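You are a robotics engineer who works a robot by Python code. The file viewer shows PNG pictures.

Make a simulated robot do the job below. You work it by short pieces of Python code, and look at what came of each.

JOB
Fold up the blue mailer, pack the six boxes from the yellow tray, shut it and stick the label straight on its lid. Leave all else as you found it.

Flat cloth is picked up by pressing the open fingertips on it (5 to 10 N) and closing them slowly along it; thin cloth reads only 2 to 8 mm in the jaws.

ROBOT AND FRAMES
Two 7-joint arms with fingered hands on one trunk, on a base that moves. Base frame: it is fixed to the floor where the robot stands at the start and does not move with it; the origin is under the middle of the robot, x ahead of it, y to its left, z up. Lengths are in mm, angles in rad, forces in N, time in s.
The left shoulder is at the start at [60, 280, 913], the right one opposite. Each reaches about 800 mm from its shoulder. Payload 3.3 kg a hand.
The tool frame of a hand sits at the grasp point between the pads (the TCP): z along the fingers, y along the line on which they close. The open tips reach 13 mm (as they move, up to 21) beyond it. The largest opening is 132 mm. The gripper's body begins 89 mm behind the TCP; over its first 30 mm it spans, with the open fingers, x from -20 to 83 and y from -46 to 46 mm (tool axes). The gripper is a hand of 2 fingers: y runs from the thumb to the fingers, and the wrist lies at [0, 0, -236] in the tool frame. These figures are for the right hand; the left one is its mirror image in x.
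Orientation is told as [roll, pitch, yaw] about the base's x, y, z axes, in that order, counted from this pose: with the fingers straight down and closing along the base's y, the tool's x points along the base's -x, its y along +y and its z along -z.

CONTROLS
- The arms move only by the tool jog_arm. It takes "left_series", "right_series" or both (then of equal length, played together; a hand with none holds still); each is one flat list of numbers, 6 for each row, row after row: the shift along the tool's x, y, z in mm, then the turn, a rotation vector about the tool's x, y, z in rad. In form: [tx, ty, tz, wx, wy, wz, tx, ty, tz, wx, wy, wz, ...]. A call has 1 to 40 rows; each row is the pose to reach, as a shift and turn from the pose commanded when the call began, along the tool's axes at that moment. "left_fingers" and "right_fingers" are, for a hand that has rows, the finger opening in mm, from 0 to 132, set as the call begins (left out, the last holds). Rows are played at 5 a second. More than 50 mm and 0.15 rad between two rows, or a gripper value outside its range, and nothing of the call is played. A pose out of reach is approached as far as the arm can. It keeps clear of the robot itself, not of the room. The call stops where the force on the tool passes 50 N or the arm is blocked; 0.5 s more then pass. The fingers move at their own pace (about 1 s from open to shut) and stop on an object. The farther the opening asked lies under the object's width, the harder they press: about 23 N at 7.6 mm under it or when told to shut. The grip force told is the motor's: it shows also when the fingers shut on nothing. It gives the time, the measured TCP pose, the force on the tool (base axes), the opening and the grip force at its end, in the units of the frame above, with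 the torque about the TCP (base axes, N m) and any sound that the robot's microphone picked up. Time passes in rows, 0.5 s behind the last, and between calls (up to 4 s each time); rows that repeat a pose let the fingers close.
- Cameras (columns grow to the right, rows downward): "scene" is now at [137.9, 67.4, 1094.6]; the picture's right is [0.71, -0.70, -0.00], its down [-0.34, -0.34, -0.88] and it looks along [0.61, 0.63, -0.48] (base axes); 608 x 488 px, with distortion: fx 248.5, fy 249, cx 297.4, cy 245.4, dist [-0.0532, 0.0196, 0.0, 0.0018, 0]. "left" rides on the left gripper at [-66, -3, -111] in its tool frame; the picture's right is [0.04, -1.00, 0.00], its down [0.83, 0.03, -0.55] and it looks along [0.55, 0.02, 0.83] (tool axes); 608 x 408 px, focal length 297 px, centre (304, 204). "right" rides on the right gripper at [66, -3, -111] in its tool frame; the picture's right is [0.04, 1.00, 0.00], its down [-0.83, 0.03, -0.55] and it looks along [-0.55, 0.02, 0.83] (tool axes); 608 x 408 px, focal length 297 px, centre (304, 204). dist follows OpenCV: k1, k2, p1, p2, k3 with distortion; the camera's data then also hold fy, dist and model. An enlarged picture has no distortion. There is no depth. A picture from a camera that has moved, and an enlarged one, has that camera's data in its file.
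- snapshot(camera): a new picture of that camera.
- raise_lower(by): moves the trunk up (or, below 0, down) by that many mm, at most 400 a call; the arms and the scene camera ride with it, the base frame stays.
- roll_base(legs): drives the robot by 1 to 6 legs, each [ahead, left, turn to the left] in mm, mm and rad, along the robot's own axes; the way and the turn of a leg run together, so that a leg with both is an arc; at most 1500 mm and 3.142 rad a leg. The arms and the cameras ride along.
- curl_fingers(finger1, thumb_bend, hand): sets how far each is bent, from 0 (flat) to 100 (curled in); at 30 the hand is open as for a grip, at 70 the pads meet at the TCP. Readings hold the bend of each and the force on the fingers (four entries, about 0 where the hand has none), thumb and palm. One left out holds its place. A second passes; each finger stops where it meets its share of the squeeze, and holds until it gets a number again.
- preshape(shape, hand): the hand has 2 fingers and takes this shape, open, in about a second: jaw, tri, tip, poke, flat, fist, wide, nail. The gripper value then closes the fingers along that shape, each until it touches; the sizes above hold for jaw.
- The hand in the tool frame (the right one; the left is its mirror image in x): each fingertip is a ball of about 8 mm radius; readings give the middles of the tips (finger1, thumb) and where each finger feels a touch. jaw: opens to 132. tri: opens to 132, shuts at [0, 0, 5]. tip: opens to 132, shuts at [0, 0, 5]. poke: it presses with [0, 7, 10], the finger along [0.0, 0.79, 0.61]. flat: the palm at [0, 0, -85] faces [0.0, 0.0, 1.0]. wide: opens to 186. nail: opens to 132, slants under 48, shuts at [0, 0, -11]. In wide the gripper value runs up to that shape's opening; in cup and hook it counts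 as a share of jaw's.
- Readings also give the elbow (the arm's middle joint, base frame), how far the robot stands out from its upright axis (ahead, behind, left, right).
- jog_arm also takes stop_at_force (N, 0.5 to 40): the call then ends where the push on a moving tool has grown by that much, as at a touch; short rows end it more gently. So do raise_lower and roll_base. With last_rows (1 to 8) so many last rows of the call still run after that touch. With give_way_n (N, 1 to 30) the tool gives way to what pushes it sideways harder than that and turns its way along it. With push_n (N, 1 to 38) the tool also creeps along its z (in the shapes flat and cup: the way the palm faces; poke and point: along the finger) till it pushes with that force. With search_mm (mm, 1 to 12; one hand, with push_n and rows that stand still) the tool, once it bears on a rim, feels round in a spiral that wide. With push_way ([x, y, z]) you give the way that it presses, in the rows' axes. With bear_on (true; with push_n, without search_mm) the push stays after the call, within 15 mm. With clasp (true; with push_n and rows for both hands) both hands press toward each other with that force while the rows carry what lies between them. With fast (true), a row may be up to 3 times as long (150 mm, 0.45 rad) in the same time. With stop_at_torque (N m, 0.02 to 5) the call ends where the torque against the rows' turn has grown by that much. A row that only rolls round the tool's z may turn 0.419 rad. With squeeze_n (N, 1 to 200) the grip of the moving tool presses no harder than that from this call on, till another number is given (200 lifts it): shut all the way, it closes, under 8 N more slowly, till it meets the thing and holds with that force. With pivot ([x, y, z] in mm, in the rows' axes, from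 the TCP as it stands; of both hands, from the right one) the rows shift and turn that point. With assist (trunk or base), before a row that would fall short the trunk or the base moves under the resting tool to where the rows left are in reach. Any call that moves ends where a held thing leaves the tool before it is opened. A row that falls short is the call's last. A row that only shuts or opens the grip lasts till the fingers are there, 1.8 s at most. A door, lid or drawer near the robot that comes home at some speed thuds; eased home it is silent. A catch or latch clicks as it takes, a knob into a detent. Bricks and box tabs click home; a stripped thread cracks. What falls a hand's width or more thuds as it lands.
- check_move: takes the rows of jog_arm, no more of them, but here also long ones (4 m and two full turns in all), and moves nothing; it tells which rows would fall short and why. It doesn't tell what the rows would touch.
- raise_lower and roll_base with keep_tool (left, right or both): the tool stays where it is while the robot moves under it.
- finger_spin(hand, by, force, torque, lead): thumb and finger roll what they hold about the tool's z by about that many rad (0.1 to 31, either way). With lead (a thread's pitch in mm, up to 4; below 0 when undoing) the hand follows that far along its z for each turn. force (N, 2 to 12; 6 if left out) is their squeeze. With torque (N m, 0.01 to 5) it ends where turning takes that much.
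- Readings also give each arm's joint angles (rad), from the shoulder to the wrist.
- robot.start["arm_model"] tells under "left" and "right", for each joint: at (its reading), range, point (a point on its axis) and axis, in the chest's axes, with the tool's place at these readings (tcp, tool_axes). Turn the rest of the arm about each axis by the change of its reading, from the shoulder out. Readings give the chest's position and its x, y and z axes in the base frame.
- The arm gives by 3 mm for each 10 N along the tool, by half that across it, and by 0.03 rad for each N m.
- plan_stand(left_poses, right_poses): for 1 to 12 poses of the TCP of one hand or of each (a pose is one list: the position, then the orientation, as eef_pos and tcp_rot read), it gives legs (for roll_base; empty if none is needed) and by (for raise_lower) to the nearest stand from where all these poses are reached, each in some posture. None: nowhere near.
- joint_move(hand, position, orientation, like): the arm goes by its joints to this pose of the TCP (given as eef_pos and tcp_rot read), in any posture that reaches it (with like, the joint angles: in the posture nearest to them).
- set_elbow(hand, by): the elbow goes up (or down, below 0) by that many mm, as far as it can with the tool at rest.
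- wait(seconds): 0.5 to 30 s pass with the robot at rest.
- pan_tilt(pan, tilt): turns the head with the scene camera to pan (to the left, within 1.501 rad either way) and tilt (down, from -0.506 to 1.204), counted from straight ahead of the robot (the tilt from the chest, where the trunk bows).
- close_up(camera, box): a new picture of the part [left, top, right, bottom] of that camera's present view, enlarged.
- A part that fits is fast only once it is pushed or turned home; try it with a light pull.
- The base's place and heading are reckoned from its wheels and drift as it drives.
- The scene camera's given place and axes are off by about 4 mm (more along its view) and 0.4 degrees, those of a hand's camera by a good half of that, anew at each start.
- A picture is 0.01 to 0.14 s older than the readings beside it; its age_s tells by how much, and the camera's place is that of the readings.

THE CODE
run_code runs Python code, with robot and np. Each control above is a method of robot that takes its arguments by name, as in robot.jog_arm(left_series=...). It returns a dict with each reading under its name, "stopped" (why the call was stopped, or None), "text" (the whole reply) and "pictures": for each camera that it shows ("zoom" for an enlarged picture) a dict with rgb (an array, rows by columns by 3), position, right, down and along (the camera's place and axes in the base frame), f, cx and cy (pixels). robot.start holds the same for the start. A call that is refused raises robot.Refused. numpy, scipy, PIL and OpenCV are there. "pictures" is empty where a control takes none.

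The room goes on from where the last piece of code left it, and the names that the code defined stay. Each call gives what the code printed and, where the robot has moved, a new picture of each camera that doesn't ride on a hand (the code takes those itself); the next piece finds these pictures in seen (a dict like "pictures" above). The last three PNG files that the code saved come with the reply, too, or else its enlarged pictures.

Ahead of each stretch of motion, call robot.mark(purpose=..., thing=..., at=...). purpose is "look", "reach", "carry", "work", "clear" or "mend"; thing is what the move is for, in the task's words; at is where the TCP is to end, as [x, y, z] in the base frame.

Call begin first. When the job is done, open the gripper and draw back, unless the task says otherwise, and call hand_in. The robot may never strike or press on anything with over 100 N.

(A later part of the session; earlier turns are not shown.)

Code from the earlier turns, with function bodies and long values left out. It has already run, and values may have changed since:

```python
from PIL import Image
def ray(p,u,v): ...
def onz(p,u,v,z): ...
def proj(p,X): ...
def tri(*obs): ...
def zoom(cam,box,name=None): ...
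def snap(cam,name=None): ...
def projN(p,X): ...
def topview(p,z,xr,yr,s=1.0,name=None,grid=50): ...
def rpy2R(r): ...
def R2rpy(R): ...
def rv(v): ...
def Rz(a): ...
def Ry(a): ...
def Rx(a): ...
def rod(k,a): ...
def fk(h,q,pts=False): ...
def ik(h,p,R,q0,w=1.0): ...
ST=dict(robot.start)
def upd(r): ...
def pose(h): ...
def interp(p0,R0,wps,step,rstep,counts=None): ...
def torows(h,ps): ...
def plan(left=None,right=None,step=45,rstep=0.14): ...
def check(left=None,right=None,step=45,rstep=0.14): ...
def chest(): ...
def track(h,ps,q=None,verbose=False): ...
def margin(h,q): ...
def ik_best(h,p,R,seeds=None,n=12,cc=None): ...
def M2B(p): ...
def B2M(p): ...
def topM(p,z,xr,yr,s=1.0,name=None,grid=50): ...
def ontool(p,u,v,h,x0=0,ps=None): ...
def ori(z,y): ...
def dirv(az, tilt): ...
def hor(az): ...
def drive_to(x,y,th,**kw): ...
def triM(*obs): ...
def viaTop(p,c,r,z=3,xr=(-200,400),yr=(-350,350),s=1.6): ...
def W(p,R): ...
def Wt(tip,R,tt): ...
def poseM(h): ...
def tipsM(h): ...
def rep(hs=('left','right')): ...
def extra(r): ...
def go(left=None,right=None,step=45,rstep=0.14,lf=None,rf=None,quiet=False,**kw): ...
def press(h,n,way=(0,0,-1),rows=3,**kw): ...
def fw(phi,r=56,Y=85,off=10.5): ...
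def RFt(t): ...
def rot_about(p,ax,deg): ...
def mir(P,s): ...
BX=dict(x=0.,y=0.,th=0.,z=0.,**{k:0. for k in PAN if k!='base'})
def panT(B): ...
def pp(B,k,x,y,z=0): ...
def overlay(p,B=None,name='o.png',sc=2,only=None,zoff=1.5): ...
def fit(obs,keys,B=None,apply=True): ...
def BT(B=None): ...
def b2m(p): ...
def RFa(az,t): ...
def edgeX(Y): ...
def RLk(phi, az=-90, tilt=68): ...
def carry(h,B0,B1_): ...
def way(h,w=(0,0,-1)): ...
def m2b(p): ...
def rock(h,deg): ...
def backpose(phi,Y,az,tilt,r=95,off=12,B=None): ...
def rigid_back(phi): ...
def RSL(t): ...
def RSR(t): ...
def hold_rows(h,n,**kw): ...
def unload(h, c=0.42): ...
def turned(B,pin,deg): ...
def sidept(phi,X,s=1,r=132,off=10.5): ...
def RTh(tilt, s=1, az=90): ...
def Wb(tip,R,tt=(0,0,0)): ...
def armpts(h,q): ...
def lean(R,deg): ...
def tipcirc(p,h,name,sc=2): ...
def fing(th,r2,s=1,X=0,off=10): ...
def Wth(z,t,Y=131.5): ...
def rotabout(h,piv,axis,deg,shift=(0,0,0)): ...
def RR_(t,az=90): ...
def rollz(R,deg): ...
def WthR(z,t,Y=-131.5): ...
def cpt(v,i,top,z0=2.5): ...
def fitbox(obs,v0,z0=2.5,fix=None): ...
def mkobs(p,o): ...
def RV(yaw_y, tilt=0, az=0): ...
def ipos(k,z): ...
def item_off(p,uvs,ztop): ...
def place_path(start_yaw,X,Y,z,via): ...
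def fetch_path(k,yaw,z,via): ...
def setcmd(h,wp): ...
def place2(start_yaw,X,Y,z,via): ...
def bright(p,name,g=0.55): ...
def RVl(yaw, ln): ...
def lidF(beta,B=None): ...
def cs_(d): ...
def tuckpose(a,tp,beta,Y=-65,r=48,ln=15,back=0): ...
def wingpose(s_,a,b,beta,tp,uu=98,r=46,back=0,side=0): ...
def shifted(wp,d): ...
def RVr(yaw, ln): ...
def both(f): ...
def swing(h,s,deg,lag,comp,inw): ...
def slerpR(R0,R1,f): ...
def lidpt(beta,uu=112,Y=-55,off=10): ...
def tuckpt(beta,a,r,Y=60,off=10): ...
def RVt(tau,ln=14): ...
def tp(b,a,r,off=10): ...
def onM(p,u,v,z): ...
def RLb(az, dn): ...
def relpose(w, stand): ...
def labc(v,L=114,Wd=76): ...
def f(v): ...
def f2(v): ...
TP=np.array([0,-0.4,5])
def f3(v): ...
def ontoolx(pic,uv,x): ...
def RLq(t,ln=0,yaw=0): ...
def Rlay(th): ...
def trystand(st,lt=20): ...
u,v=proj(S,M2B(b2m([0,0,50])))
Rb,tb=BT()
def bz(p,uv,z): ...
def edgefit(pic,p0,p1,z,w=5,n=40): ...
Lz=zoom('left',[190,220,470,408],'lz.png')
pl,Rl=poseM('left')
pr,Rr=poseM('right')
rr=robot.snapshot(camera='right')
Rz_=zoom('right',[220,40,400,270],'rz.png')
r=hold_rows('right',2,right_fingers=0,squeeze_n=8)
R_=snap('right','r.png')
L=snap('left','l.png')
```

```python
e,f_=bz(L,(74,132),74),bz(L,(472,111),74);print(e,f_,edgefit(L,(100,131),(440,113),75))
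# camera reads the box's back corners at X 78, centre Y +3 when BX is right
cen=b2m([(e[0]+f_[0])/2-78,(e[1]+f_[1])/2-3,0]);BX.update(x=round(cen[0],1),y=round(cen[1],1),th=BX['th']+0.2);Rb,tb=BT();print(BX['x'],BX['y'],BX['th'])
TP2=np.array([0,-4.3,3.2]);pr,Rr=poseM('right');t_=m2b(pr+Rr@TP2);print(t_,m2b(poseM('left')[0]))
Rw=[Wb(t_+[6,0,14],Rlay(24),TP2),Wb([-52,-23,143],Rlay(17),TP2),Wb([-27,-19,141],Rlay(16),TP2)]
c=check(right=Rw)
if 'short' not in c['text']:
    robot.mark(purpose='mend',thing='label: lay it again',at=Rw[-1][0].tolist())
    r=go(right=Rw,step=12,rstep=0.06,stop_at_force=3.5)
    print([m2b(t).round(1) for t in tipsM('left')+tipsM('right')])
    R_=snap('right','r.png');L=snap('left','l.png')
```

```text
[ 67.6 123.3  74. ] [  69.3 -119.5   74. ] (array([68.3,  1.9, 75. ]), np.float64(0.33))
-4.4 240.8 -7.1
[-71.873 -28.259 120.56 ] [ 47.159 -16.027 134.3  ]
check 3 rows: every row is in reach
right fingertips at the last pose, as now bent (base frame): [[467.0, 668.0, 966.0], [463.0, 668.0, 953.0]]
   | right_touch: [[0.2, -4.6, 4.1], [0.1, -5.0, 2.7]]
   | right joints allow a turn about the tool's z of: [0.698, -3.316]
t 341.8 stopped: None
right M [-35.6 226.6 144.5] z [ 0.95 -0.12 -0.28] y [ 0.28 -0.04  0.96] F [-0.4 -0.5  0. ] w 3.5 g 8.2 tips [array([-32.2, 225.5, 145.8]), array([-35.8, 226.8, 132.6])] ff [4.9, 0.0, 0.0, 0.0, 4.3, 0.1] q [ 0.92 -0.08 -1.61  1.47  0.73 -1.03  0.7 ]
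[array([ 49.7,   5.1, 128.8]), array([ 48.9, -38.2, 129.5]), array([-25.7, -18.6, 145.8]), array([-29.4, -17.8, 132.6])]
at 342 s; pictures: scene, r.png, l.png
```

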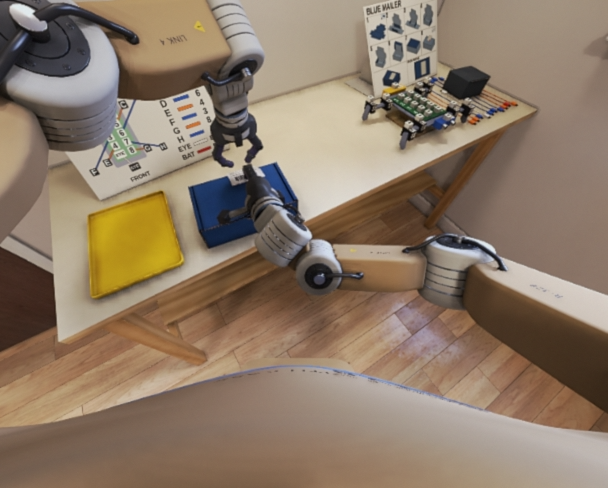

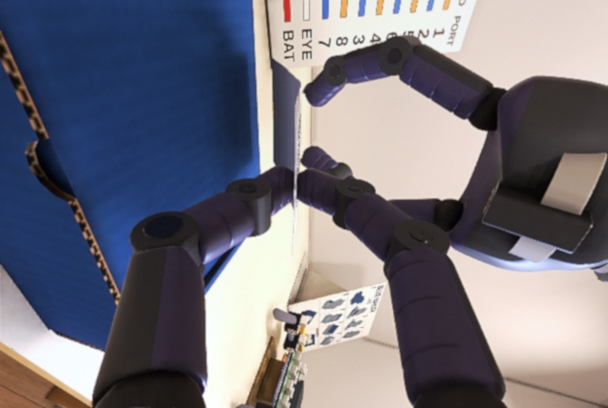

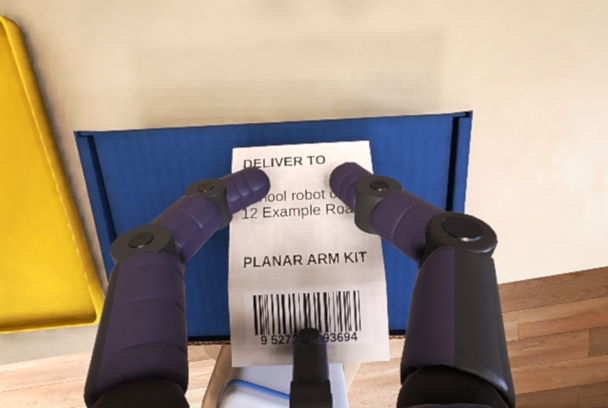

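```python
La=zoom('left',[205,100,405,234],'la.png');Rz_=zoom('right',[250,50,340,240],'rz.png')
p,R=pose('right');pr,Rr=poseM('right')
X,e=tri((L,232,148),(R_,272,60));print('far left',m2b(B2M(X)).round(1),e,(R.T@(X-p)).round(1));zf=B2M(X)[2]
for z in (zf,):
    a,b=bz(L,(232,148),z),bz(L,(369,141),z);print(a,b,np.linalg.norm(a-b))
print('far',edgefit(L,(238,147.5),(364,141),zf,w=4),'hinge',edgefit(L,(100,131),(440,113),75))
print('box',bz(L,(74,132),74),bz(L,(472,111),74))
zn=(pr+Rr@[0,-4,-6])[2];print('near',bz(L,(231,366),zn),bz(L,(390,360),zn))
```

```text
far left [63.9 20.  94.6] [1.7, 1.7] [ 37.8 -21.9 103.4]
[64.3 21.7 94.6] [ 64.6 -53.7  94.6] 75.40059681461415
far (array([ 64.9, -16.4,  94.6]), np.float64(0.53)) hinge (array([77.7,  2.7, 75. ]), np.float64(0.14))
box [ 77.5 124.1  74. ] [  78.4 -118.7   74. ]
near [-35.6  20.6 142.3] [-34.6 -54.8 142.3]
at 342 s; pictures: la.png, rz.png
```

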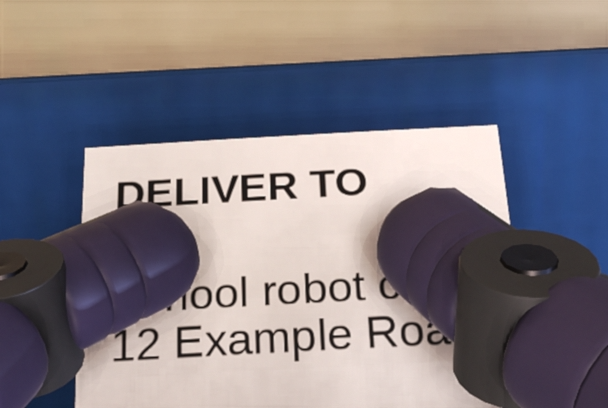

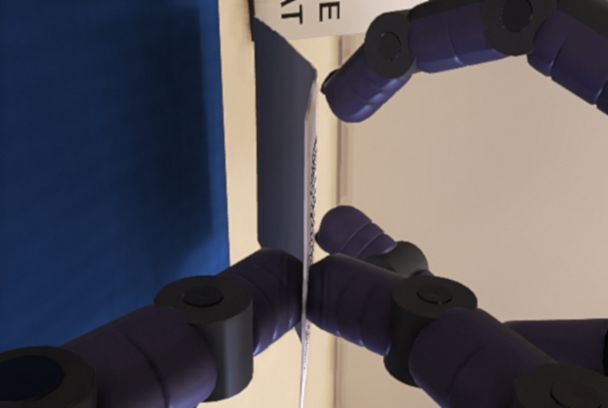

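```python
def Rlay2(th): return Rb@RLb(-0.3,th)
Y1=-18.3
Rw=[Wb([-29,Y1,129],Rlay2(22),TP2),Wb([-34.5,Y1,117],Rlay2(28),TP2),Wb([-36.5,Y1,105],Rlay2(34),TP2)]
Lw=[Wb([46,-18,125],RLq(20),TP),Wb([43,-18,112],RLq(20),TP),Wb([40,-18,98],RLq(20),TP)]
c=check(left=Lw+[Wb([40,-18,78],RLq(20),TP)],right=Rw+[Wb([-75,Y1,112],Rlay2(34),TP2)])
if 'short' not in c['text']:
    robot.mark(purpose='mend',thing='label: lay it again',at=Rw[-1][0].tolist())
    r=go(left=Lw,right=Rw,step=10,rstep=0.06)
    print([m2b(t).round(1) for t in tipsM('left')+tipsM('right')])
    L=snap('left','l.png');R_=snap('right','r.png');La=zoom('left',[205,85,405,219],'la.png')
```

```text
check 4 rows: every row is in reach
left fingertips at the last pose, as now bent (base frame): [[530.0, 697.0, 898.0], [536.0, 655.0, 898.0]]
right fingertips at the last pose, as now bent (base frame): [[422.0, 662.0, 937.0], [415.0, 661.0, 927.0]]
   | right_touch: [[-1.0, -3.6, 3.0], [-0.5, -5.2, 3.1]]
   | left joints allow a turn about the tool's z of: [1.571, -5.411]
   | right joints allow a turn about the tool's z of: [0.175, -3.84]
t 343.6 stopped: None
left M [ 31.5 216.  100.6] z [ 0.34 -0.04 -0.94] y [ 0.13  0.99 -0.  ] F [-0.6  0.2  0.8] w 27.2 g 0.0 tips [array([ 36.3, 236.7,  95.1]), array([ 30.6, 193.8,  96. ])] ff [0.0, 0.0, 0.0, 0.0, 0.1, 0.1] q [ 1.8  -0.17 -2.21  0.78 -1.14  0.26 -1.71]
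right M [-43.  227.4 111.2] z [ 0.82 -0.1  -0.56] y [ 0.56 -0.07  0.83] F [-0.8 -0.1  0.7] w 3.5 g 8.4 tips [array([-39.4, 226.2, 111.3]), array([-46.7, 228. ,  99.9])] ff [4.9, 0.1, 0.0, 0.1, 4.2, 0.0] q [ 0.78 -0.14 -1.22  1.47  0.29 -1.22  0.66]
[array([40.9,  1. , 95.1]), array([ 40.5, -42.3,  96. ]), array([-32.9, -18.8, 111.3]), array([-40.4, -17.9,  99.9])]
at 344 s; pictures: scene, l.png, r.png, la.png
```

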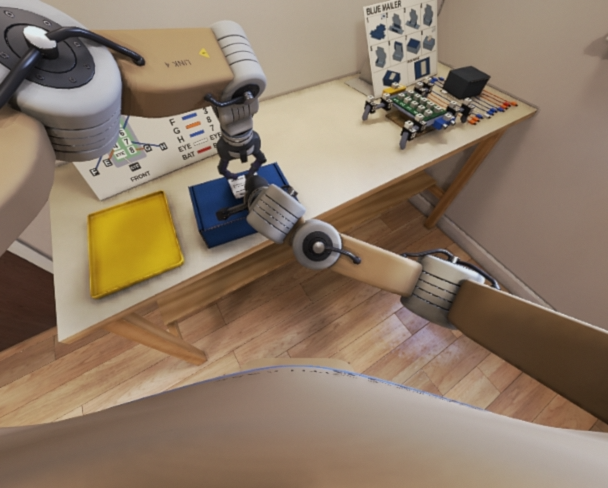

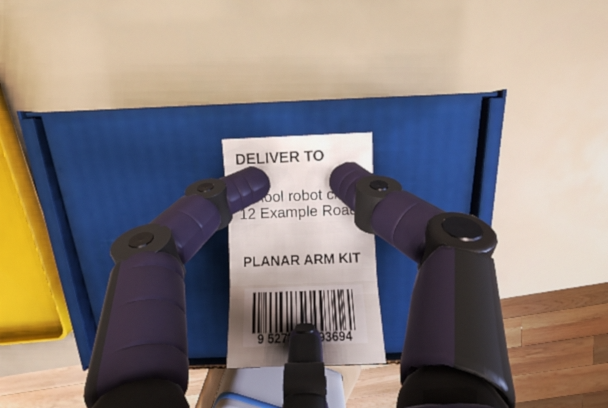

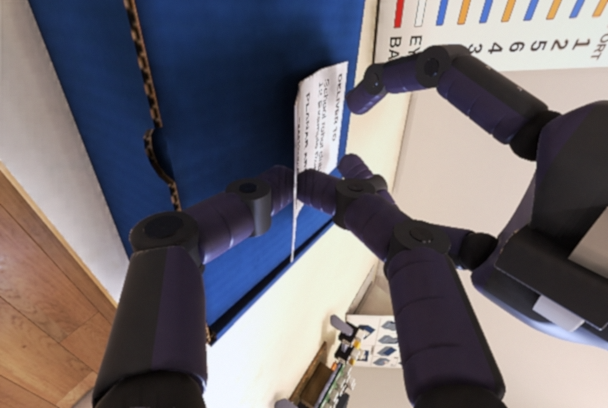

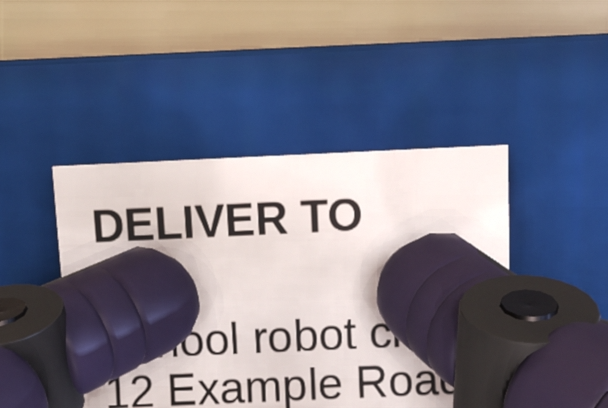

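```python
print('far',edgefit(La,(60,166),(500,145),74.5),'hinge',edgefit(La,(5,60),(600,34),75))
pl,Rl=poseM('left')
Lw=[W(pl+Rb@[0,1.5,-10.5],RLq(20))]
robot.mark(purpose='work',thing='label: press its far end on',at=Lw[-1][0].tolist())
r=go(left=Lw,step=6)
r=press('left',12,rows=5);rep(('right',))
robot.mark(purpose='clear',thing='label',at=pose('right')[0].tolist())
r=hold_rows('right',1,right_fingers=16);rep();print(r['right_fingertips'])
print([m2b(t).round(1) for t in tipsM('left')+tipsM('right')])
R_=snap('right','r.png');L=snap('left','l.png');Rz_=zoom('right',[220,40,400,270],'rz.png')
```

```text
far (array([ 61.4, -16.3,  74.5]), np.float64(0.44)) hinge (array([ 78.3, -20.7,  75. ]), np.float64(0.14))
   | right_touch: [[0.0, -3.1, 2.7], [0.4, -5.3, 2.8]]
   | left joints allow a turn about the tool's z of: [1.571, -5.411]
t 344.6 stopped: None
left M [ 32.3 218.1  90.4] z [ 0.34 -0.04 -0.94] y [0.12 0.99 0.  ] F [-0.2 -0.1  0. ] w 27.2 g 0.0 tips [array([ 37.1, 238.8,  85. ]), array([ 31.4, 195.8,  85.7])] ff [0.0, 0.0, 0.0, 0.0, 0.0, 0.0] q [ 1.77 -0.18 -2.23  0.75 -1.13  0.27 -1.72]
   | left_mean force: [-0.3, -0.99, 9.23]
   | left_touch: [[4.6, 15.4, 12.9], [5.2, -20.2, 13.1]]
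   | right_mean force: [0.28, -0.05, -0.17]
   | right_touch: [[0.3, -4.3, 3.2], [0.0, -4.8, 3.2]]
   | left joints allow a turn about the tool's z of: [1.571, -6.283]
t 346.1 stopped: None
left M [ 32.9 217.7  88.9] z [ 0.34 -0.05 -0.94] y [ 0.12  0.99 -0.01] F [-1.   0.6 11.4] w 23.6 g 0.0 tips [array([ 36.8, 233.6,  84.4]), array([ 32.2, 199.9,  86.3])] ff [2.5, 0.0, 0.0, 0.0, 8.4, 0.0] q [ 1.77 -0.17 -2.22  0.76 -1.12  0.26 -1.71]
t 346.1 stopped: None
right M [-43.1 226.9 111.5] z [ 0.82 -0.1  -0.56] y [ 0.55 -0.07  0.83] F [ 1.8 -0.2 -0.2] w 3.3 g 8.1 tips [array([-39.5, 225.7, 111.7]), array([-45.8, 228.1, 100.6])] ff [4.7, 0.1, 0.0, 0.1, 4.5, 0.0] q [ 0.78 -0.14 -1.22  1.47  0.29 -1.21  0.66]
   | left_mean force: [-2.24, 1.71, 12.58]
   | left_touch: [[5.2, 20.3, 13.5], [5.8, -24.2, 14.1]]
   | right_mean force: [0.29, -0.28, 0.05]
   | right_touch: [-, [0.9, -14.6, 3.1]]
   | right joints allow a turn about the tool's z of: [0.175, -3.84]
t 347.4 stopped: None
left M [ 32.6 219.3  89.1] z [ 0.34 -0.04 -0.94] y [ 0.12  0.99 -0.  ] F [-2.2  1.3 13.8] w 27.3 g 0.1 tips [array([ 35.8, 240.6,  84.2]), array([ 31.1, 197.7,  85.5])] ff [4.9, 0.0, 0.1, 0.0, 8.6, 0.0] q [ 1.77 -0.18 -2.23  0.76 -1.13  0.26 -1.72]
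right M [-43.2 227.1 111.6] z [ 0.82 -0.1  -0.56] y [ 0.55 -0.07  0.83] F [-1.2  0.1 -0.2] w 20.8 g 0.0 tips [array([-30.5, 226. , 120.9]), array([-51.1, 227.9,  88.7])] ff [0.1, 0.0, 0.0, 0.0, 0.9, 0.0] q [ 0.78 -0.14 -1.21  1.47  0.28 -1.21  0.66]
[[0.4, 14.9, 5.4], [-0.2, -23.4, 6.2]]
[array([39.9,  4.8, 84.2]), array([ 40.6, -38.4,  85.5]), array([-24.1, -17.9, 120.9]), array([-44.7, -18.6,  88.7])]
at 347 s; pictures: scene, r.png, l.png, rz.png
```

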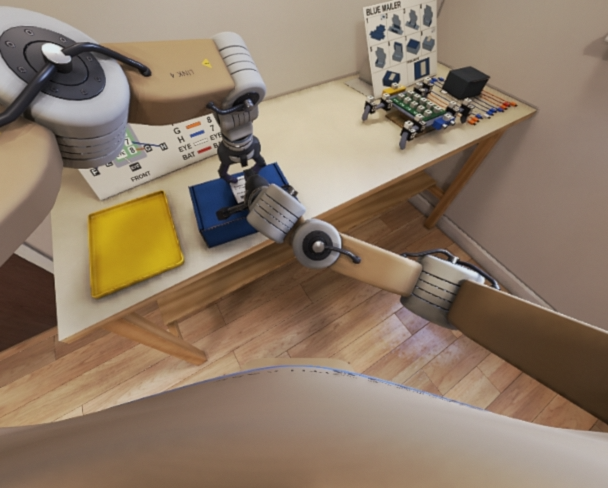

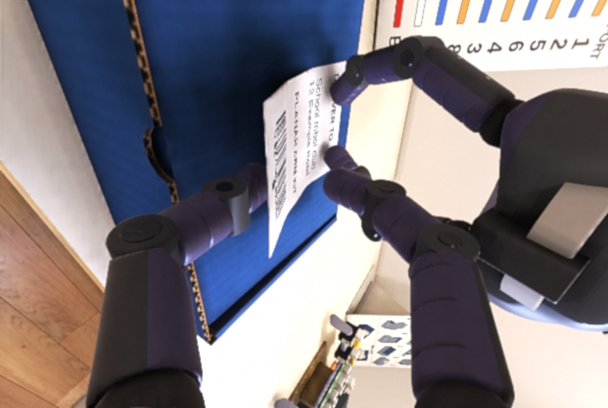

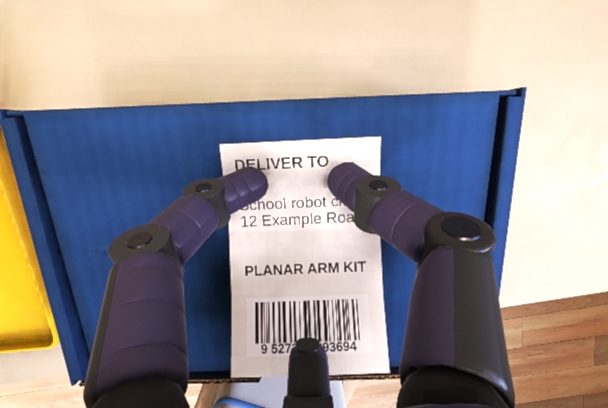

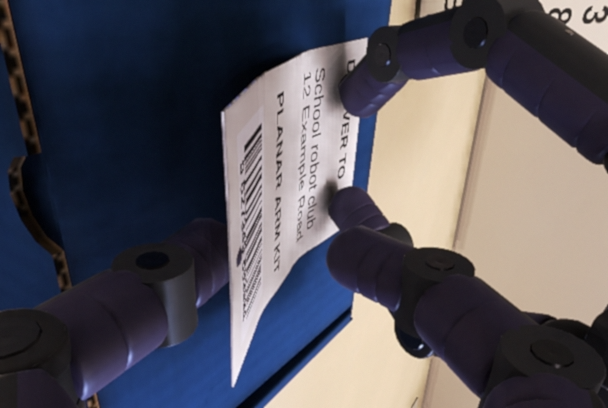

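```python
pr,Rr=poseM('right')
Rw=[W(pr+Rb@[-10,0,3.5],Rr),W(pr+Rb@[-22,0,6.5],Rr),W(pr+Rb@[-34,0,8.5],Rr)]
c=check(right=Rw)
if 'short' not in c['text']:
    robot.mark(purpose='clear',thing='label',at=Rw[-1][0].tolist())
    r=go(right=Rw,step=4,stop_at_force=3);rep(('left',))
    print([m2b(t).round(1) for t in tipsM('left')+tipsM('right')])
    R_=snap('right','r.png');L=snap('left','l.png');Rz_=zoom('right',[220,40,400,270],'rz.png')
```

```text
check 3 rows: every row is in reach
right fingertips at the last pose, as now bent (base frame): [[435.0, 664.0, 949.0], [414.0, 661.0, 917.0]]
   | left_touch: [[4.7, 21.9, 15.9], [5.4, -31.8, 15.5]]
   | right_touch: [-, [0.9, -12.5, 3.4]]
   | right joints allow a turn about the tool's z of: [0.175, -3.84]
   | stopped in row 2 (right hand): the force on the tool changed by as much as was asked; the commanded pose now lies on the row's line, as far along as the tool got
t 348.4 stopped: stopped in row 2 (right hand): the force on the tool changed by as much as was asked; the commanded pose now lies on the row's line, as far along as the tool got
right M [-45.1 226.3 110.9] z [ 0.82 -0.1  -0.56] y [ 0.55 -0.07  0.83] F [ 0.3  0.7 -0.7] w 19.5 g 0.0 tips [array([-32.3, 225.3, 121. ]), array([-52.2, 227.2,  92.2])] ff [0.1, 0.0, 0.0, 0.0, 0.9, 0.0] q [ 0.78 -0.14 -1.22  1.48  0.29 -1.22  0.66]
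t 348.4 stopped: stopped in row 2 (right hand): the force on the tool changed by as much as was asked; the commanded pose now lies on the row's line, as far along as the tool got
left M [ 31.9 218.6  92.6] z [ 0.34 -0.04 -0.94] y [ 0.12  0.99 -0.  ] F [-1.1 -0.6  4.1] w 25.6 g 0.0 tips [array([ 37.2, 242.3,  87.1]), array([ 31.1, 191. ,  85.9])] ff [0.2, 0.0, 0.0, 0.0, 4.2, 0.1] q [ 1.77 -0.17 -2.22  0.76 -1.13  0.26 -1.71]
[array([41.1,  6.6, 87.1]), array([ 41.4, -45. ,  85.9]), array([-25.8, -18.8, 121. ]), array([-45.8, -19.4,  92.2])]
at 348 s; pictures: scene, r.png, l.png, rz.png
```

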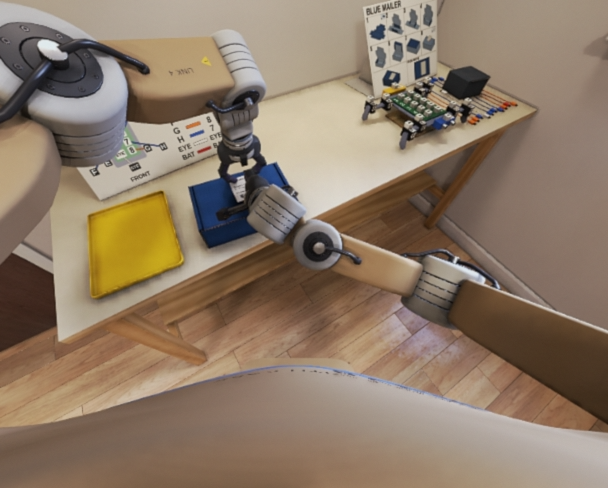

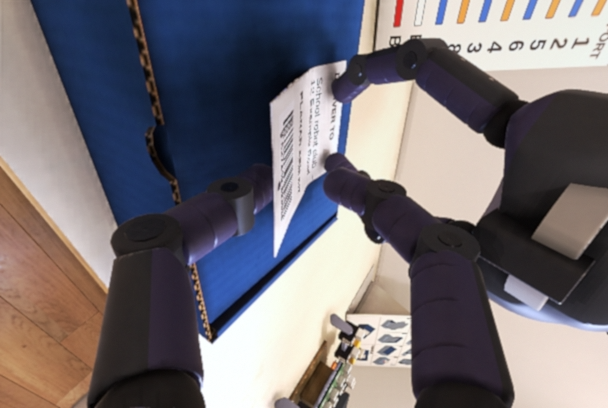

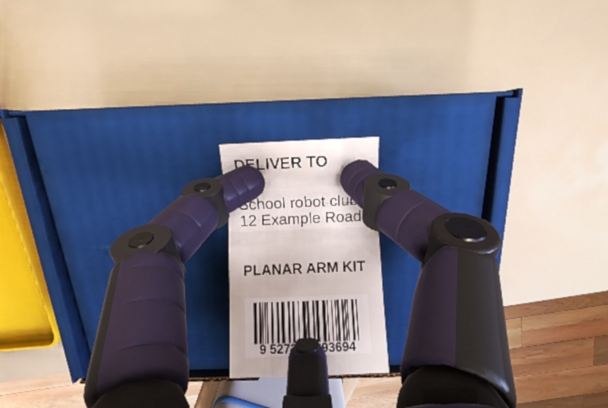

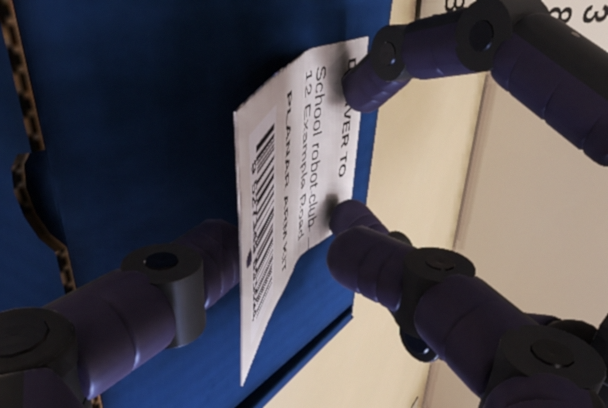

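```python
print([ontoolx(Rz_,uv,37.7)[1:] for uv in [(234,111),(270,85),(303,50),(367,37)]],ST['right_fingertips'])
robot.mark(purpose='work',thing='label: hold it down on the lid',at=pose('left')[0].tolist())
r=press('left',16,rows=4,bear_on=True)
robot.mark(purpose='clear',thing='label',at=Rw[-1][0].tolist())
r=press('right',5,way=Rb@np.array([-0.96,0,0.28]),rows=6);rep(('left',))
print([m2b(t).round(1) for t in tipsM('left')+tipsM('right')],r['right_moment'])
R_=snap('right','r.png');L=snap('left','l.png');Rz_=zoom('right',[220,40,400,270],'rz.png')
```

```text
[array([-44.3,  -9.9]), array([-45.4,  14. ]), array([-52.1,  62.6]), array([-39.7, 101.4])] [[0.6, 15.5, 5.0], [0.0, -19.5, 4.5]]
   | left_mean force: [-0.36, -0.42, 10.62]
   | left_touch: [[4.9, 20.8, 14.4], [5.7, -24.2, 14.0]]
   | right_mean force: [0.61, 0.17, -0.34]
   | right_touch: [-, [0.1, -11.5, 3.1]]
   | left joints allow a turn about the tool's z of: [1.571, -6.283]
t 349.4 stopped: None
left M [ 33.1 219.1  90. ] z [ 0.34 -0.04 -0.94] y [ 0.12  0.99 -0.  ] F [ 0.7  0.1 14.5] w 28.7 g 0.0 tips [array([ 37.5, 240.6,  85.4]), array([ 31.8, 198.6,  86.8])] ff [8.3, 0.0, 0.1, 0.1, 7.0, 0.0] q [ 1.76 -0.18 -2.23  0.75 -1.12  0.26 -1.72]
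   | left_mean force: [-1.31, 1.04, 16.78]
   | left_touch: [[4.5, 19.9, 14.5], [4.8, -23.2, 13.9]]
   | right_mean force: [2.42, 0.01, -1.13]
   | right_touch: [-, [0.3, -12.4, 2.7]]
   | right joints allow a turn about the tool's z of: [0.175, -4.014]
t 350.9 stopped: None
right M [-47.8 227.1 111.5] z [ 0.82 -0.11 -0.56] y [ 0.55 -0.07  0.83] F [ 1.9 -0.8 -1.7] w 19.1 g 0.0 tips [array([-35. , 226.1, 121.6]), array([-54.9, 228. ,  92.8])] ff [0.0, 0.1, 0.1, 0.0, 0.4, 0.0] q [ 0.78 -0.13 -1.23  1.49  0.3  -1.23  0.66]
t 350.9 stopped: None
left M [ 33.4 219.3  90.7] z [ 0.34 -0.04 -0.94] y [0.12 0.99 0.  ] F [-1.2  1.7 16.5] w 25.9 g 0.1 tips [array([ 37.1, 239.7,  86.6]), array([ 32.1, 198.9,  87.4])] ff [9.6, 0.0, 0.1, 0.0, 7.2, 0.0] q [ 1.76 -0.18 -2.23  0.75 -1.13  0.26 -1.72]
[array([41.3,  4. , 86.6]), array([ 41.4, -37.1,  87.4]), array([-28.5, -18.4, 121.6]), array([-48.5, -18.9,  92.8])] [0.01, -0.03, 0.01]
at 351 s; pictures: scene, r.png, l.png, rz.png
```

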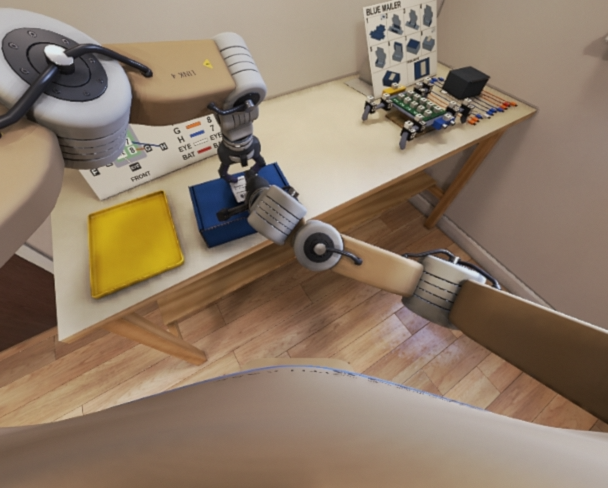

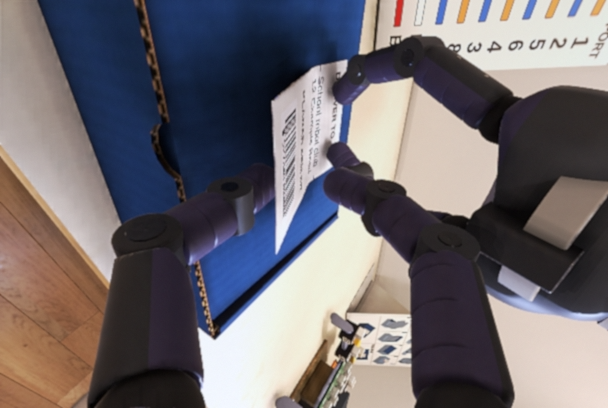

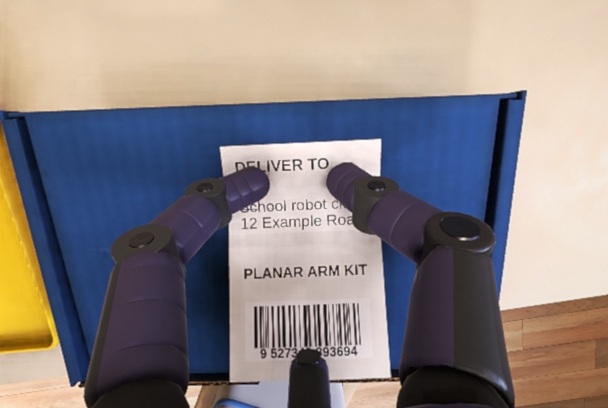

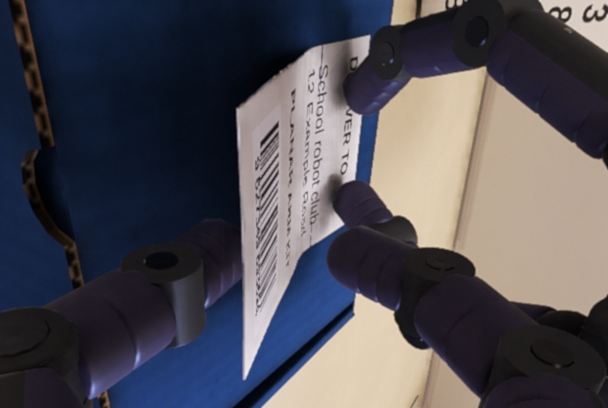

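```python
pr,Rr=poseM('right')
Rw=[W(pr+Rb@[-10,0,1],Rr),W(pr+Rb@[-26,0,4],Rr)]
robot.mark(purpose='clear',thing='label',at=Rw[-1][0].tolist())
r=go(right=Rw,step=3,stop_at_force=6);rep(('left',))
print([m2b(t).round(1) for t in tipsM('left')+tipsM('right')])
R_=snap('right','r.png');L=snap('left','l.png');Rz_=zoom('right',[220,40,400,270],'rz.png')
```

```text
| left_touch: [[4.6, 19.9, 14.5], [4.6, -22.8, 14.0]]
   | right joints allow a turn about the tool's z of: [0.349, -4.014]
   | stopped in row 3 (right hand): the force on the tool changed by as much as was asked; the commanded pose now lies on the row's line, as far along as the tool got
t 352.1 stopped: stopped in row 3 (right hand): the force on the tool changed by as much as was asked; the commanded pose now lies on the row's line, as far along as the tool got
right M [-52.  227.3 112.3] z [ 0.82 -0.1  -0.56] y [ 0.55 -0.07  0.83] F [0.4 0.1 0.3] w 18.6 g 0.1 tips [array([-39.2, 226.4, 122.4]), array([-58.7, 228.6,  95.2])] ff [0.0, 0.0, 0.1, 0.1, 0.1, 0.0] q [ 0.78 -0.13 -1.23  1.5   0.3  -1.23  0.66]
t 352.1 stopped: stopped in row 3 (right hand): the force on the tool changed by as much as was asked; the commanded pose now lies on the row's line, as far along as the tool got
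left M [ 33.1 219.5  90.8] z [ 0.34 -0.04 -0.94] y [0.12 0.99 0.  ] F [-1.3  3.  16.7] w 25.8 g 0.0 tips [array([ 36.8, 239.9,  86.7]), array([ 32.2, 198.6,  86.8])] ff [8.0, 0.1, 0.0, 0.1, 8.6, 0.0] q [ 1.76 -0.18 -2.23  0.75 -1.13  0.26 -1.72]
[array([41. ,  4.2, 86.7]), array([ 41.5, -37.4,  86.8]), array([-32.8, -18.6, 122.4]), array([-52.4, -18.8,  95.2])]
at 352 s; pictures: scene, r.png, l.png, rz.png
```

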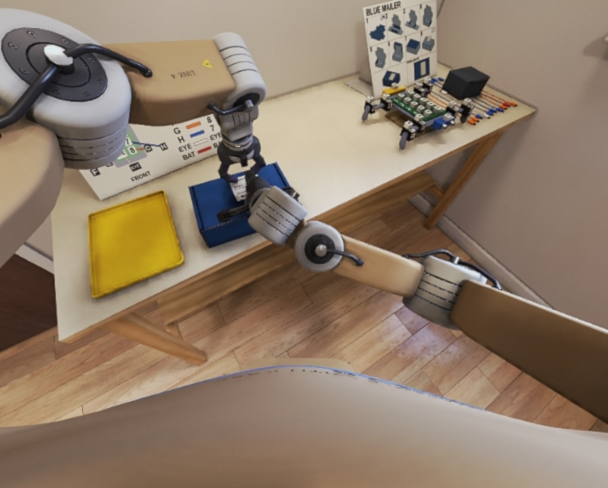

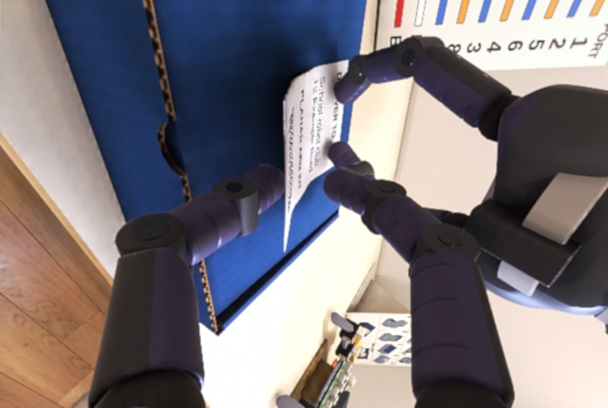

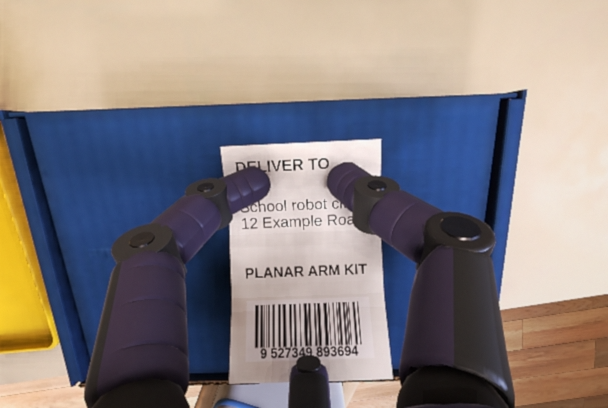

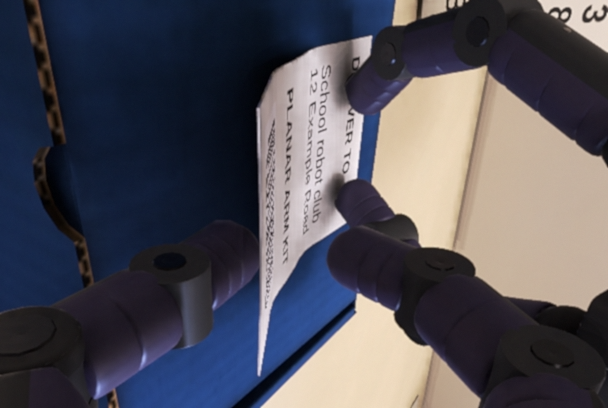

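```python
pr,Rr=poseM('right')
Rw=[W(pr+Rb@[-12,0,0],Rr),W(pr+Rb@[-28,0,3],Rr)]
R2=[Wb([-105,-60,128],Rb@RLb(0,34),TP),Wb([-115,-190,160],Rb@RLb(-3,34),TP)]
c=check(right=Rw+R2)
robot.mark(purpose='clear',thing='label',at=R2[-1][0].tolist())
r=go(right=Rw,step=5,stop_at_force=3)
print([m2b(t).round(1) for t in tipsM('left')+tipsM('right')],r.get('right_touch'))
R_=snap('right','r.png');L=snap('left','l.png')
```

```text
check 7 rows: every row is in reach
right fingertips at the last pose, as now bent (base frame): [[411.0, 488.0, 994.0], [392.0, 487.0, 967.0]]
   | left_touch: [[4.9, 20.5, 14.0], [4.9, -23.5, 14.0]]
   | right joints allow a turn about the tool's z of: [0.698, -4.538]
t 354.1 stopped: None
right M [-78.5 230.8 114.3] z [ 0.82 -0.1  -0.56] y [ 0.55 -0.07  0.83] F [-0.9 -0.2  1.2] w 17.3 g 0.1 tips [array([-65.8, 229.8, 124.4]), array([-84. , 231.1,  97.5])] ff [0.1, 0.0, 0.0, 0.0, 0.1, 0.0] q [ 0.8  -0.06 -1.33  1.64  0.38 -1.32  0.68]
[array([41.2,  4.1, 86.5]), array([ 41.4, -37.1,  86.6]), array([-59.6, -18.5, 124.4]), array([-77.8, -19.5,  97.5])] None
at 354 s; pictures: scene, r.png, l.png
```

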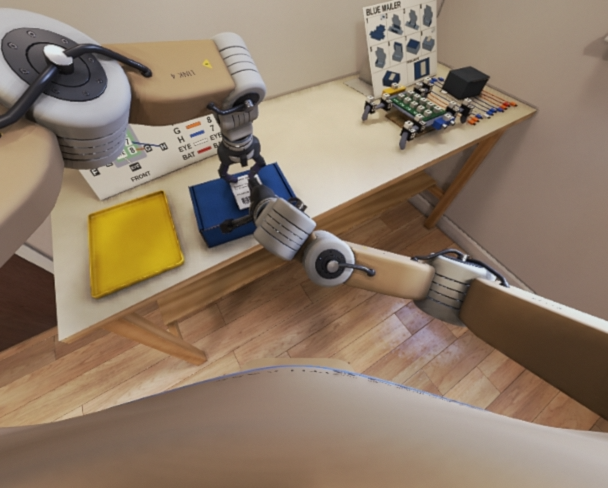

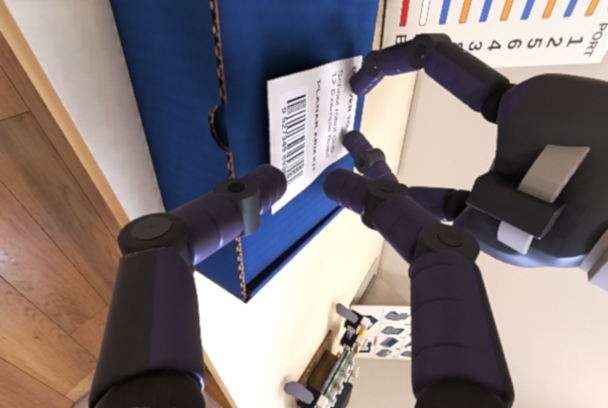

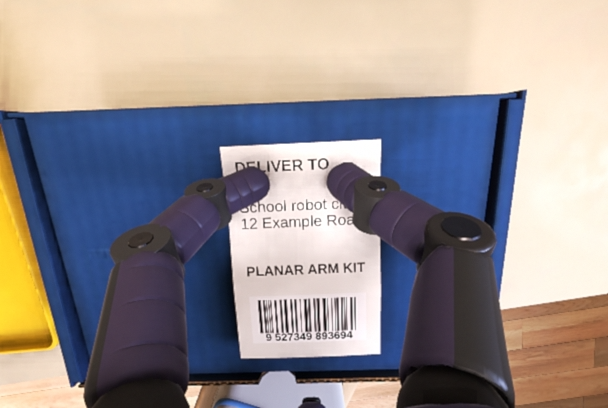

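```python
print('far',edgefit(L,(226,146),(376,139),75.5,w=4),'near',edgefit(L,(245,358),(375,354),74,w=4),'hinge',edgefit(L,(40,109),(490,93),75))
unload('left')
Yc=-16.5
Lw=[Wb([38,Yc,96],RLq(20),TP),Wb([20,Yc,99],RLq(20),TP),Wb([5,Yc,95],RLq(20),TP),Wb([3,Yc,86],RLq(20),TP)]
pr,Rr=poseM('right')
Rw=[Wb([-88,-40,120],Rb@RLb(0,34),TP),Wb([-105,-80,135],Rb@RLb(-1,34),TP),Wb([-115,-122,150],Rb@RLb(-2,34),TP),Wb([-120,-165,160],Rb@RLb(-3,34),TP)]
c=check(left=Lw+[Wb([-35,Yc,78],RLq(20),TP)],right=Rw+Rw[-1:])
if 'short' not in c['text']:
    robot.mark(purpose='work',thing='label: press its middle on',at=Lw[-1][0].tolist())
    r=go(left=Lw,right=Rw,step=48)
    r=press('left',15,rows=6)
    print([m2b(t).round(1) for t in tipsM('left')])
    L=snap('left','l.png')
```

```text
far (array([ 61.1, -15.4,  75.5]), np.float64(0.73)) near (array([-58.1, -16. ,  74. ]), np.float64(0.9)) hinge (array([79.5,  1. , 75. ]), np.float64(0.07))
check 7 rows: every row is in reach
left fingertips at the last pose, as now bent (base frame): [[454.0, 690.0, 897.0], [459.0, 649.0, 898.0]]
right fingertips at the last pose, as now bent (base frame): [[402.0, 512.0, 995.0], [383.0, 511.0, 968.0]]
   | left joints allow a turn about the tool's z of: [1.745, -4.712]
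   | right joints allow a turn about the tool's z of: [3.491, -4.363]
t 356.2 stopped: None
left M [ -5.8 223.9  89.8] z [ 0.34 -0.04 -0.94] y [0.12 0.99 0.  ] F [ 0.1 -0.2  0. ] w 25.8 g 0.1 tips [array([ -1.6, 246. ,  84. ]), array([ -7.3, 201.3,  86. ])] ff [0.1, 0.0, 0.0, 0.1, 0.0, 0.1] q [ 1.82 -0.1  -2.11  1.06 -1.18  0.11 -1.55]
right M [-149.3   93.   164.5] z [ 0.82 -0.15 -0.56] y [ 0.55 -0.1   0.83] F [-0.6  0.2 -0.3] w 17.3 g 0.0 tips [array([-136.6,   91.2,  174.6]), array([-154.7,   93.6,  147.7])] ff [0.0, 0.0, 0.0, 0.1, 0.0, 0.0] q [ 0.52  0.18 -0.85  2.13  0.32 -1.48  0.29]
   | left_mean force: [-0.73, 0.38, 13.83]
   | left_touch: [[5.3, 19.9, 14.2], [4.6, -23.5, 15.0]]
   | right_mean force: [0.05, 0.15, 0.07]
   | left joints allow a turn about the tool's z of: [1.745, -4.887]
t 357.8 stopped: None
left M [ -7.3 224.6  90.2] z [ 0.34 -0.05 -0.94] y [ 0.12  0.99 -0.  ] F [-1.4  0.3 17.3] w 23.8 g 0.1 tips [array([ -3.3, 245. ,  85.5]), array([ -7.8, 204.6,  85.6])] ff [7.4, 0.0, 0.0, 0.0, 9.8, 0.0] q [ 1.81 -0.1  -2.11  1.05 -1.18  0.11 -1.55]
[array([ 0.6,  4.3, 85.5]), array([  1.1, -36.3,  85.6])]
at 358 s; pictures: scene, l.png
```

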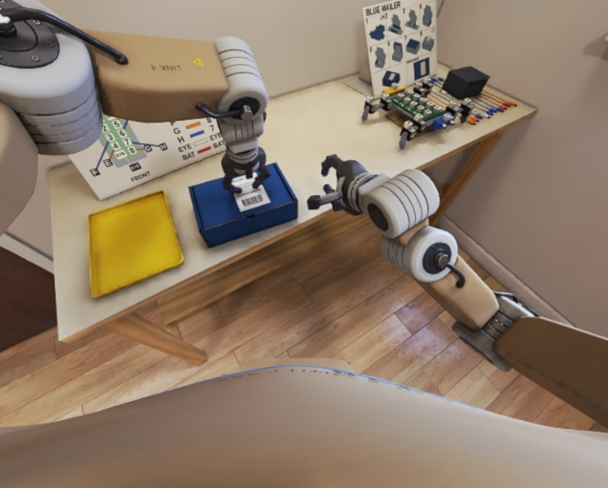

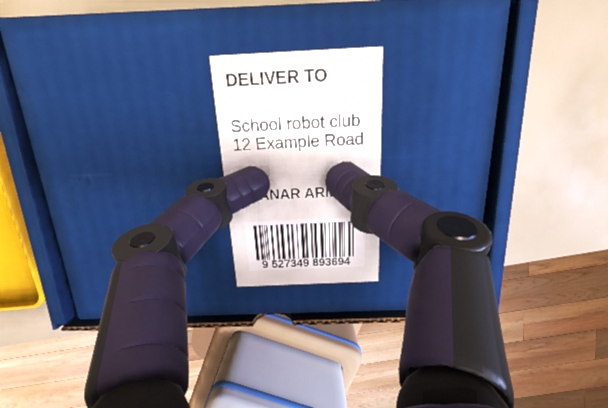

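```python
unload('left')
Lw=[Wb([-2,Yc,95],RLq(20),TP),Wb([-18,Yc,98],RLq(20),TP),Wb([-35,Yc,94],RLq(20),TP),Wb([-37,Yc,85],RLq(20),TP)]
robot.mark(purpose='work',thing='label: press its near end on',at=Lw[-1][0].tolist())
r=go(left=Lw,step=48)
r=press('left',15,rows=6)
print([m2b(t).round(1) for t in tipsM('left')])
L=snap('left','l.png');R_=snap('right','r.png');Sd=zoom('scene',[u-70,v-60,u+80,v+60],'s.png')
```

```text
| left joints allow a turn about the tool's z of: [1.92, -4.538]
t 358.9 stopped: None
left M [-43.4 229.7  89.2] z [ 0.34 -0.04 -0.94] y [0.13 0.99 0.01] F [-0.3  0.8  0.2] w 24.9 g 0.1 tips [array([-39.3, 250. ,  84.7]), array([-44.4, 208. ,  84.3])] ff [0.0, 0.1, 0.0, 0.0, 0.0, 0.0] q [ 1.83 -0.07 -2.05  1.25 -1.23  0.03 -1.41]
   | left_mean force: [0.1, 0.24, 14.02]
   | left_touch: [[4.3, 19.8, 14.1], [6.0, -22.9, 13.8]]
   | right_mean force: [-0.11, 0.13, 0.1]
   | left joints allow a turn about the tool's z of: [1.92, -4.538]
t 360.6 stopped: None
left M [-42.9 228.8  88.3] z [ 0.34 -0.04 -0.94] y [0.13 0.99 0.  ] F [-0.7 -0.6 16.1] w 26.5 g 0.1 tips [array([-38.8, 249.2,  83.7]), array([-43.4, 208.2,  84.9])] ff [6.5, 0.0, 0.0, 0.0, 9.0, 0.1] q [ 1.83 -0.07 -2.05  1.25 -1.23  0.03 -1.42]
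[array([-35.2,   4.1,  83.7]), array([-34.7, -37.2,  84.9])]
at 361 s; pictures: scene, l.png, r.png, s.png
```

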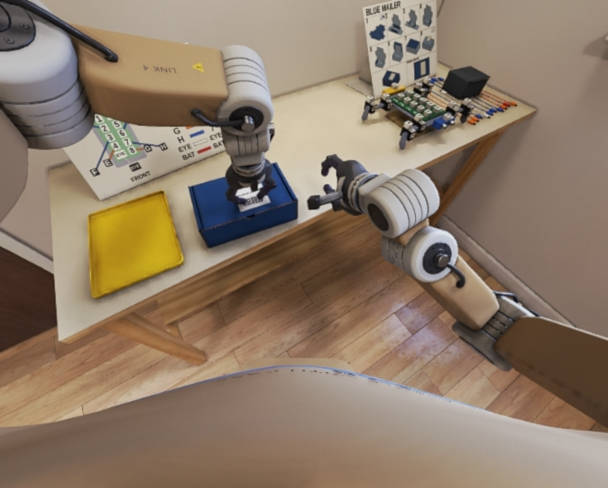

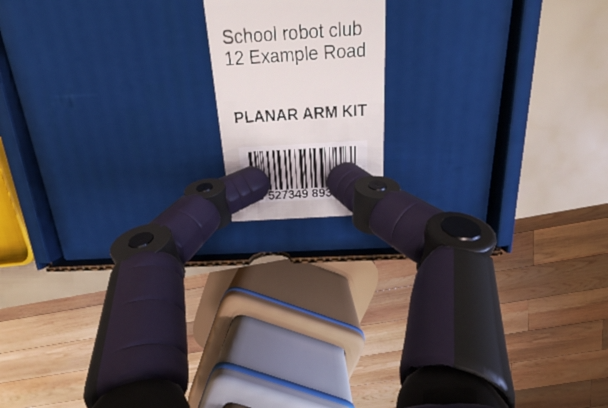

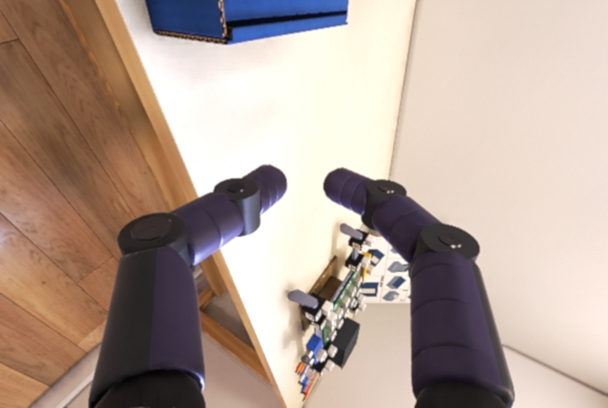

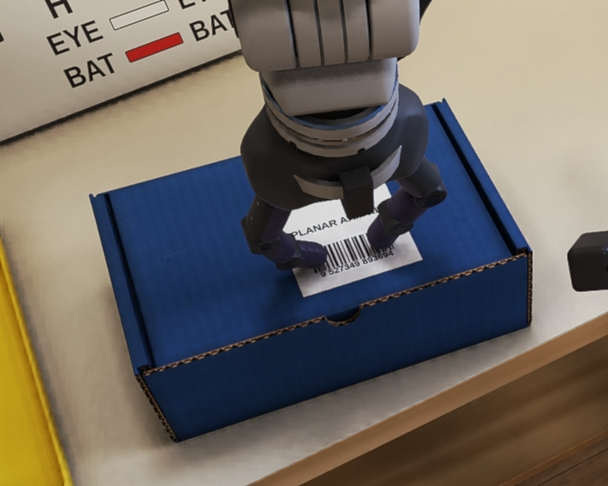

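```python
unload('left')
Lw=[Wb([-37,Yc,112],RLq(20),TP),Wb([-45,25,180],RLq(20),TP),Wb([-60,120,245],RLq(20),TP)]
pr,Rr=poseM('right')
Rw=[W(pr+[0,-5,3],Rr),W(pr+[-4,-35,15],Rr),W(pr+[-10,-75,30],Rr)]
c=check(left=Lw,right=Rw)
if 'short' not in c['text']:
    robot.mark(purpose='clear',thing='labelled mailer',at=Lw[-1][0].tolist())
    r=go(left=Lw[:1],step=14)
    r=go(left=Lw[1:],right=Rw[1:],lf=90,rf=90)
    L=snap('left','l.png');Sd=zoom('scene',[u-65,v-52,u+75,v+60],'s.png');Sr=zoom('scene',[350,0,550,160],'sr.png')
```

```text
check 6 rows: every row is in reach
left fingertips at the last pose, as now bent (base frame): [[413.0, 823.0, 1066.0], [418.0, 781.0, 1066.0]]
right fingertips at the last pose, as now bent (base frame): [[411.0, 437.0, 1025.0], [392.0, 436.0, 998.0]]
   | left joints allow a turn about the tool's z of: [1.92, -4.538]
t 361.7 stopped: None
left M [-47.8 230.2 116.6] z [ 0.34 -0.03 -0.94] y [0.12 0.99 0.01] F [0.1 0.2 1. ] w 27.5 g 0.1 tips [array([-43.9, 250.6, 112.1]), array([-48.5, 208.6, 113.5])] ff [0.1, 0.0, 0.0, 0.0, 0.1, 0.1] q [ 1.91 -0.07 -2.04  1.29 -1.25  0.1  -1.39]
   | left joints allow a turn about the tool's z of: [1.745, -4.189]
   | right joints allow a turn about the tool's z of: [3.84, 0.0]
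t 363.9 stopped: None
left M [-46.7 371.3 249.2] z [ 0.34 -0.05 -0.94] y [ 0.13  0.99 -0.01] F [-0.4  0.4 -0.4] w 86.0 g 0.1 tips [array([-39. , 423.9, 244.6]), array([-52.3, 317.2, 244.4])] ff [0.0, 0.0, 0.1, 0.0, 0.1, 0.0] q [ 2.4   0.38 -2.06  1.94 -1.27  0.3  -1.29]
right M [-160.2   18.9  192.7] z [ 0.81 -0.16 -0.56] y [ 0.55 -0.1   0.83] F [-0.3  0.7 -0.1] w 88.4 g 0.0 tips [array([-127.4,   12. ,  233.4]), array([-185.9,   23.4,  144.8])] ff [0.0, 0.0, 0.0, 0.2, 0.0, 0.0] q [ 0.38 -0.14 -0.3   2.16  0.26 -1.56 -0.29]
at 364 s; pictures: scene, l.png, s.png, sr.png
```

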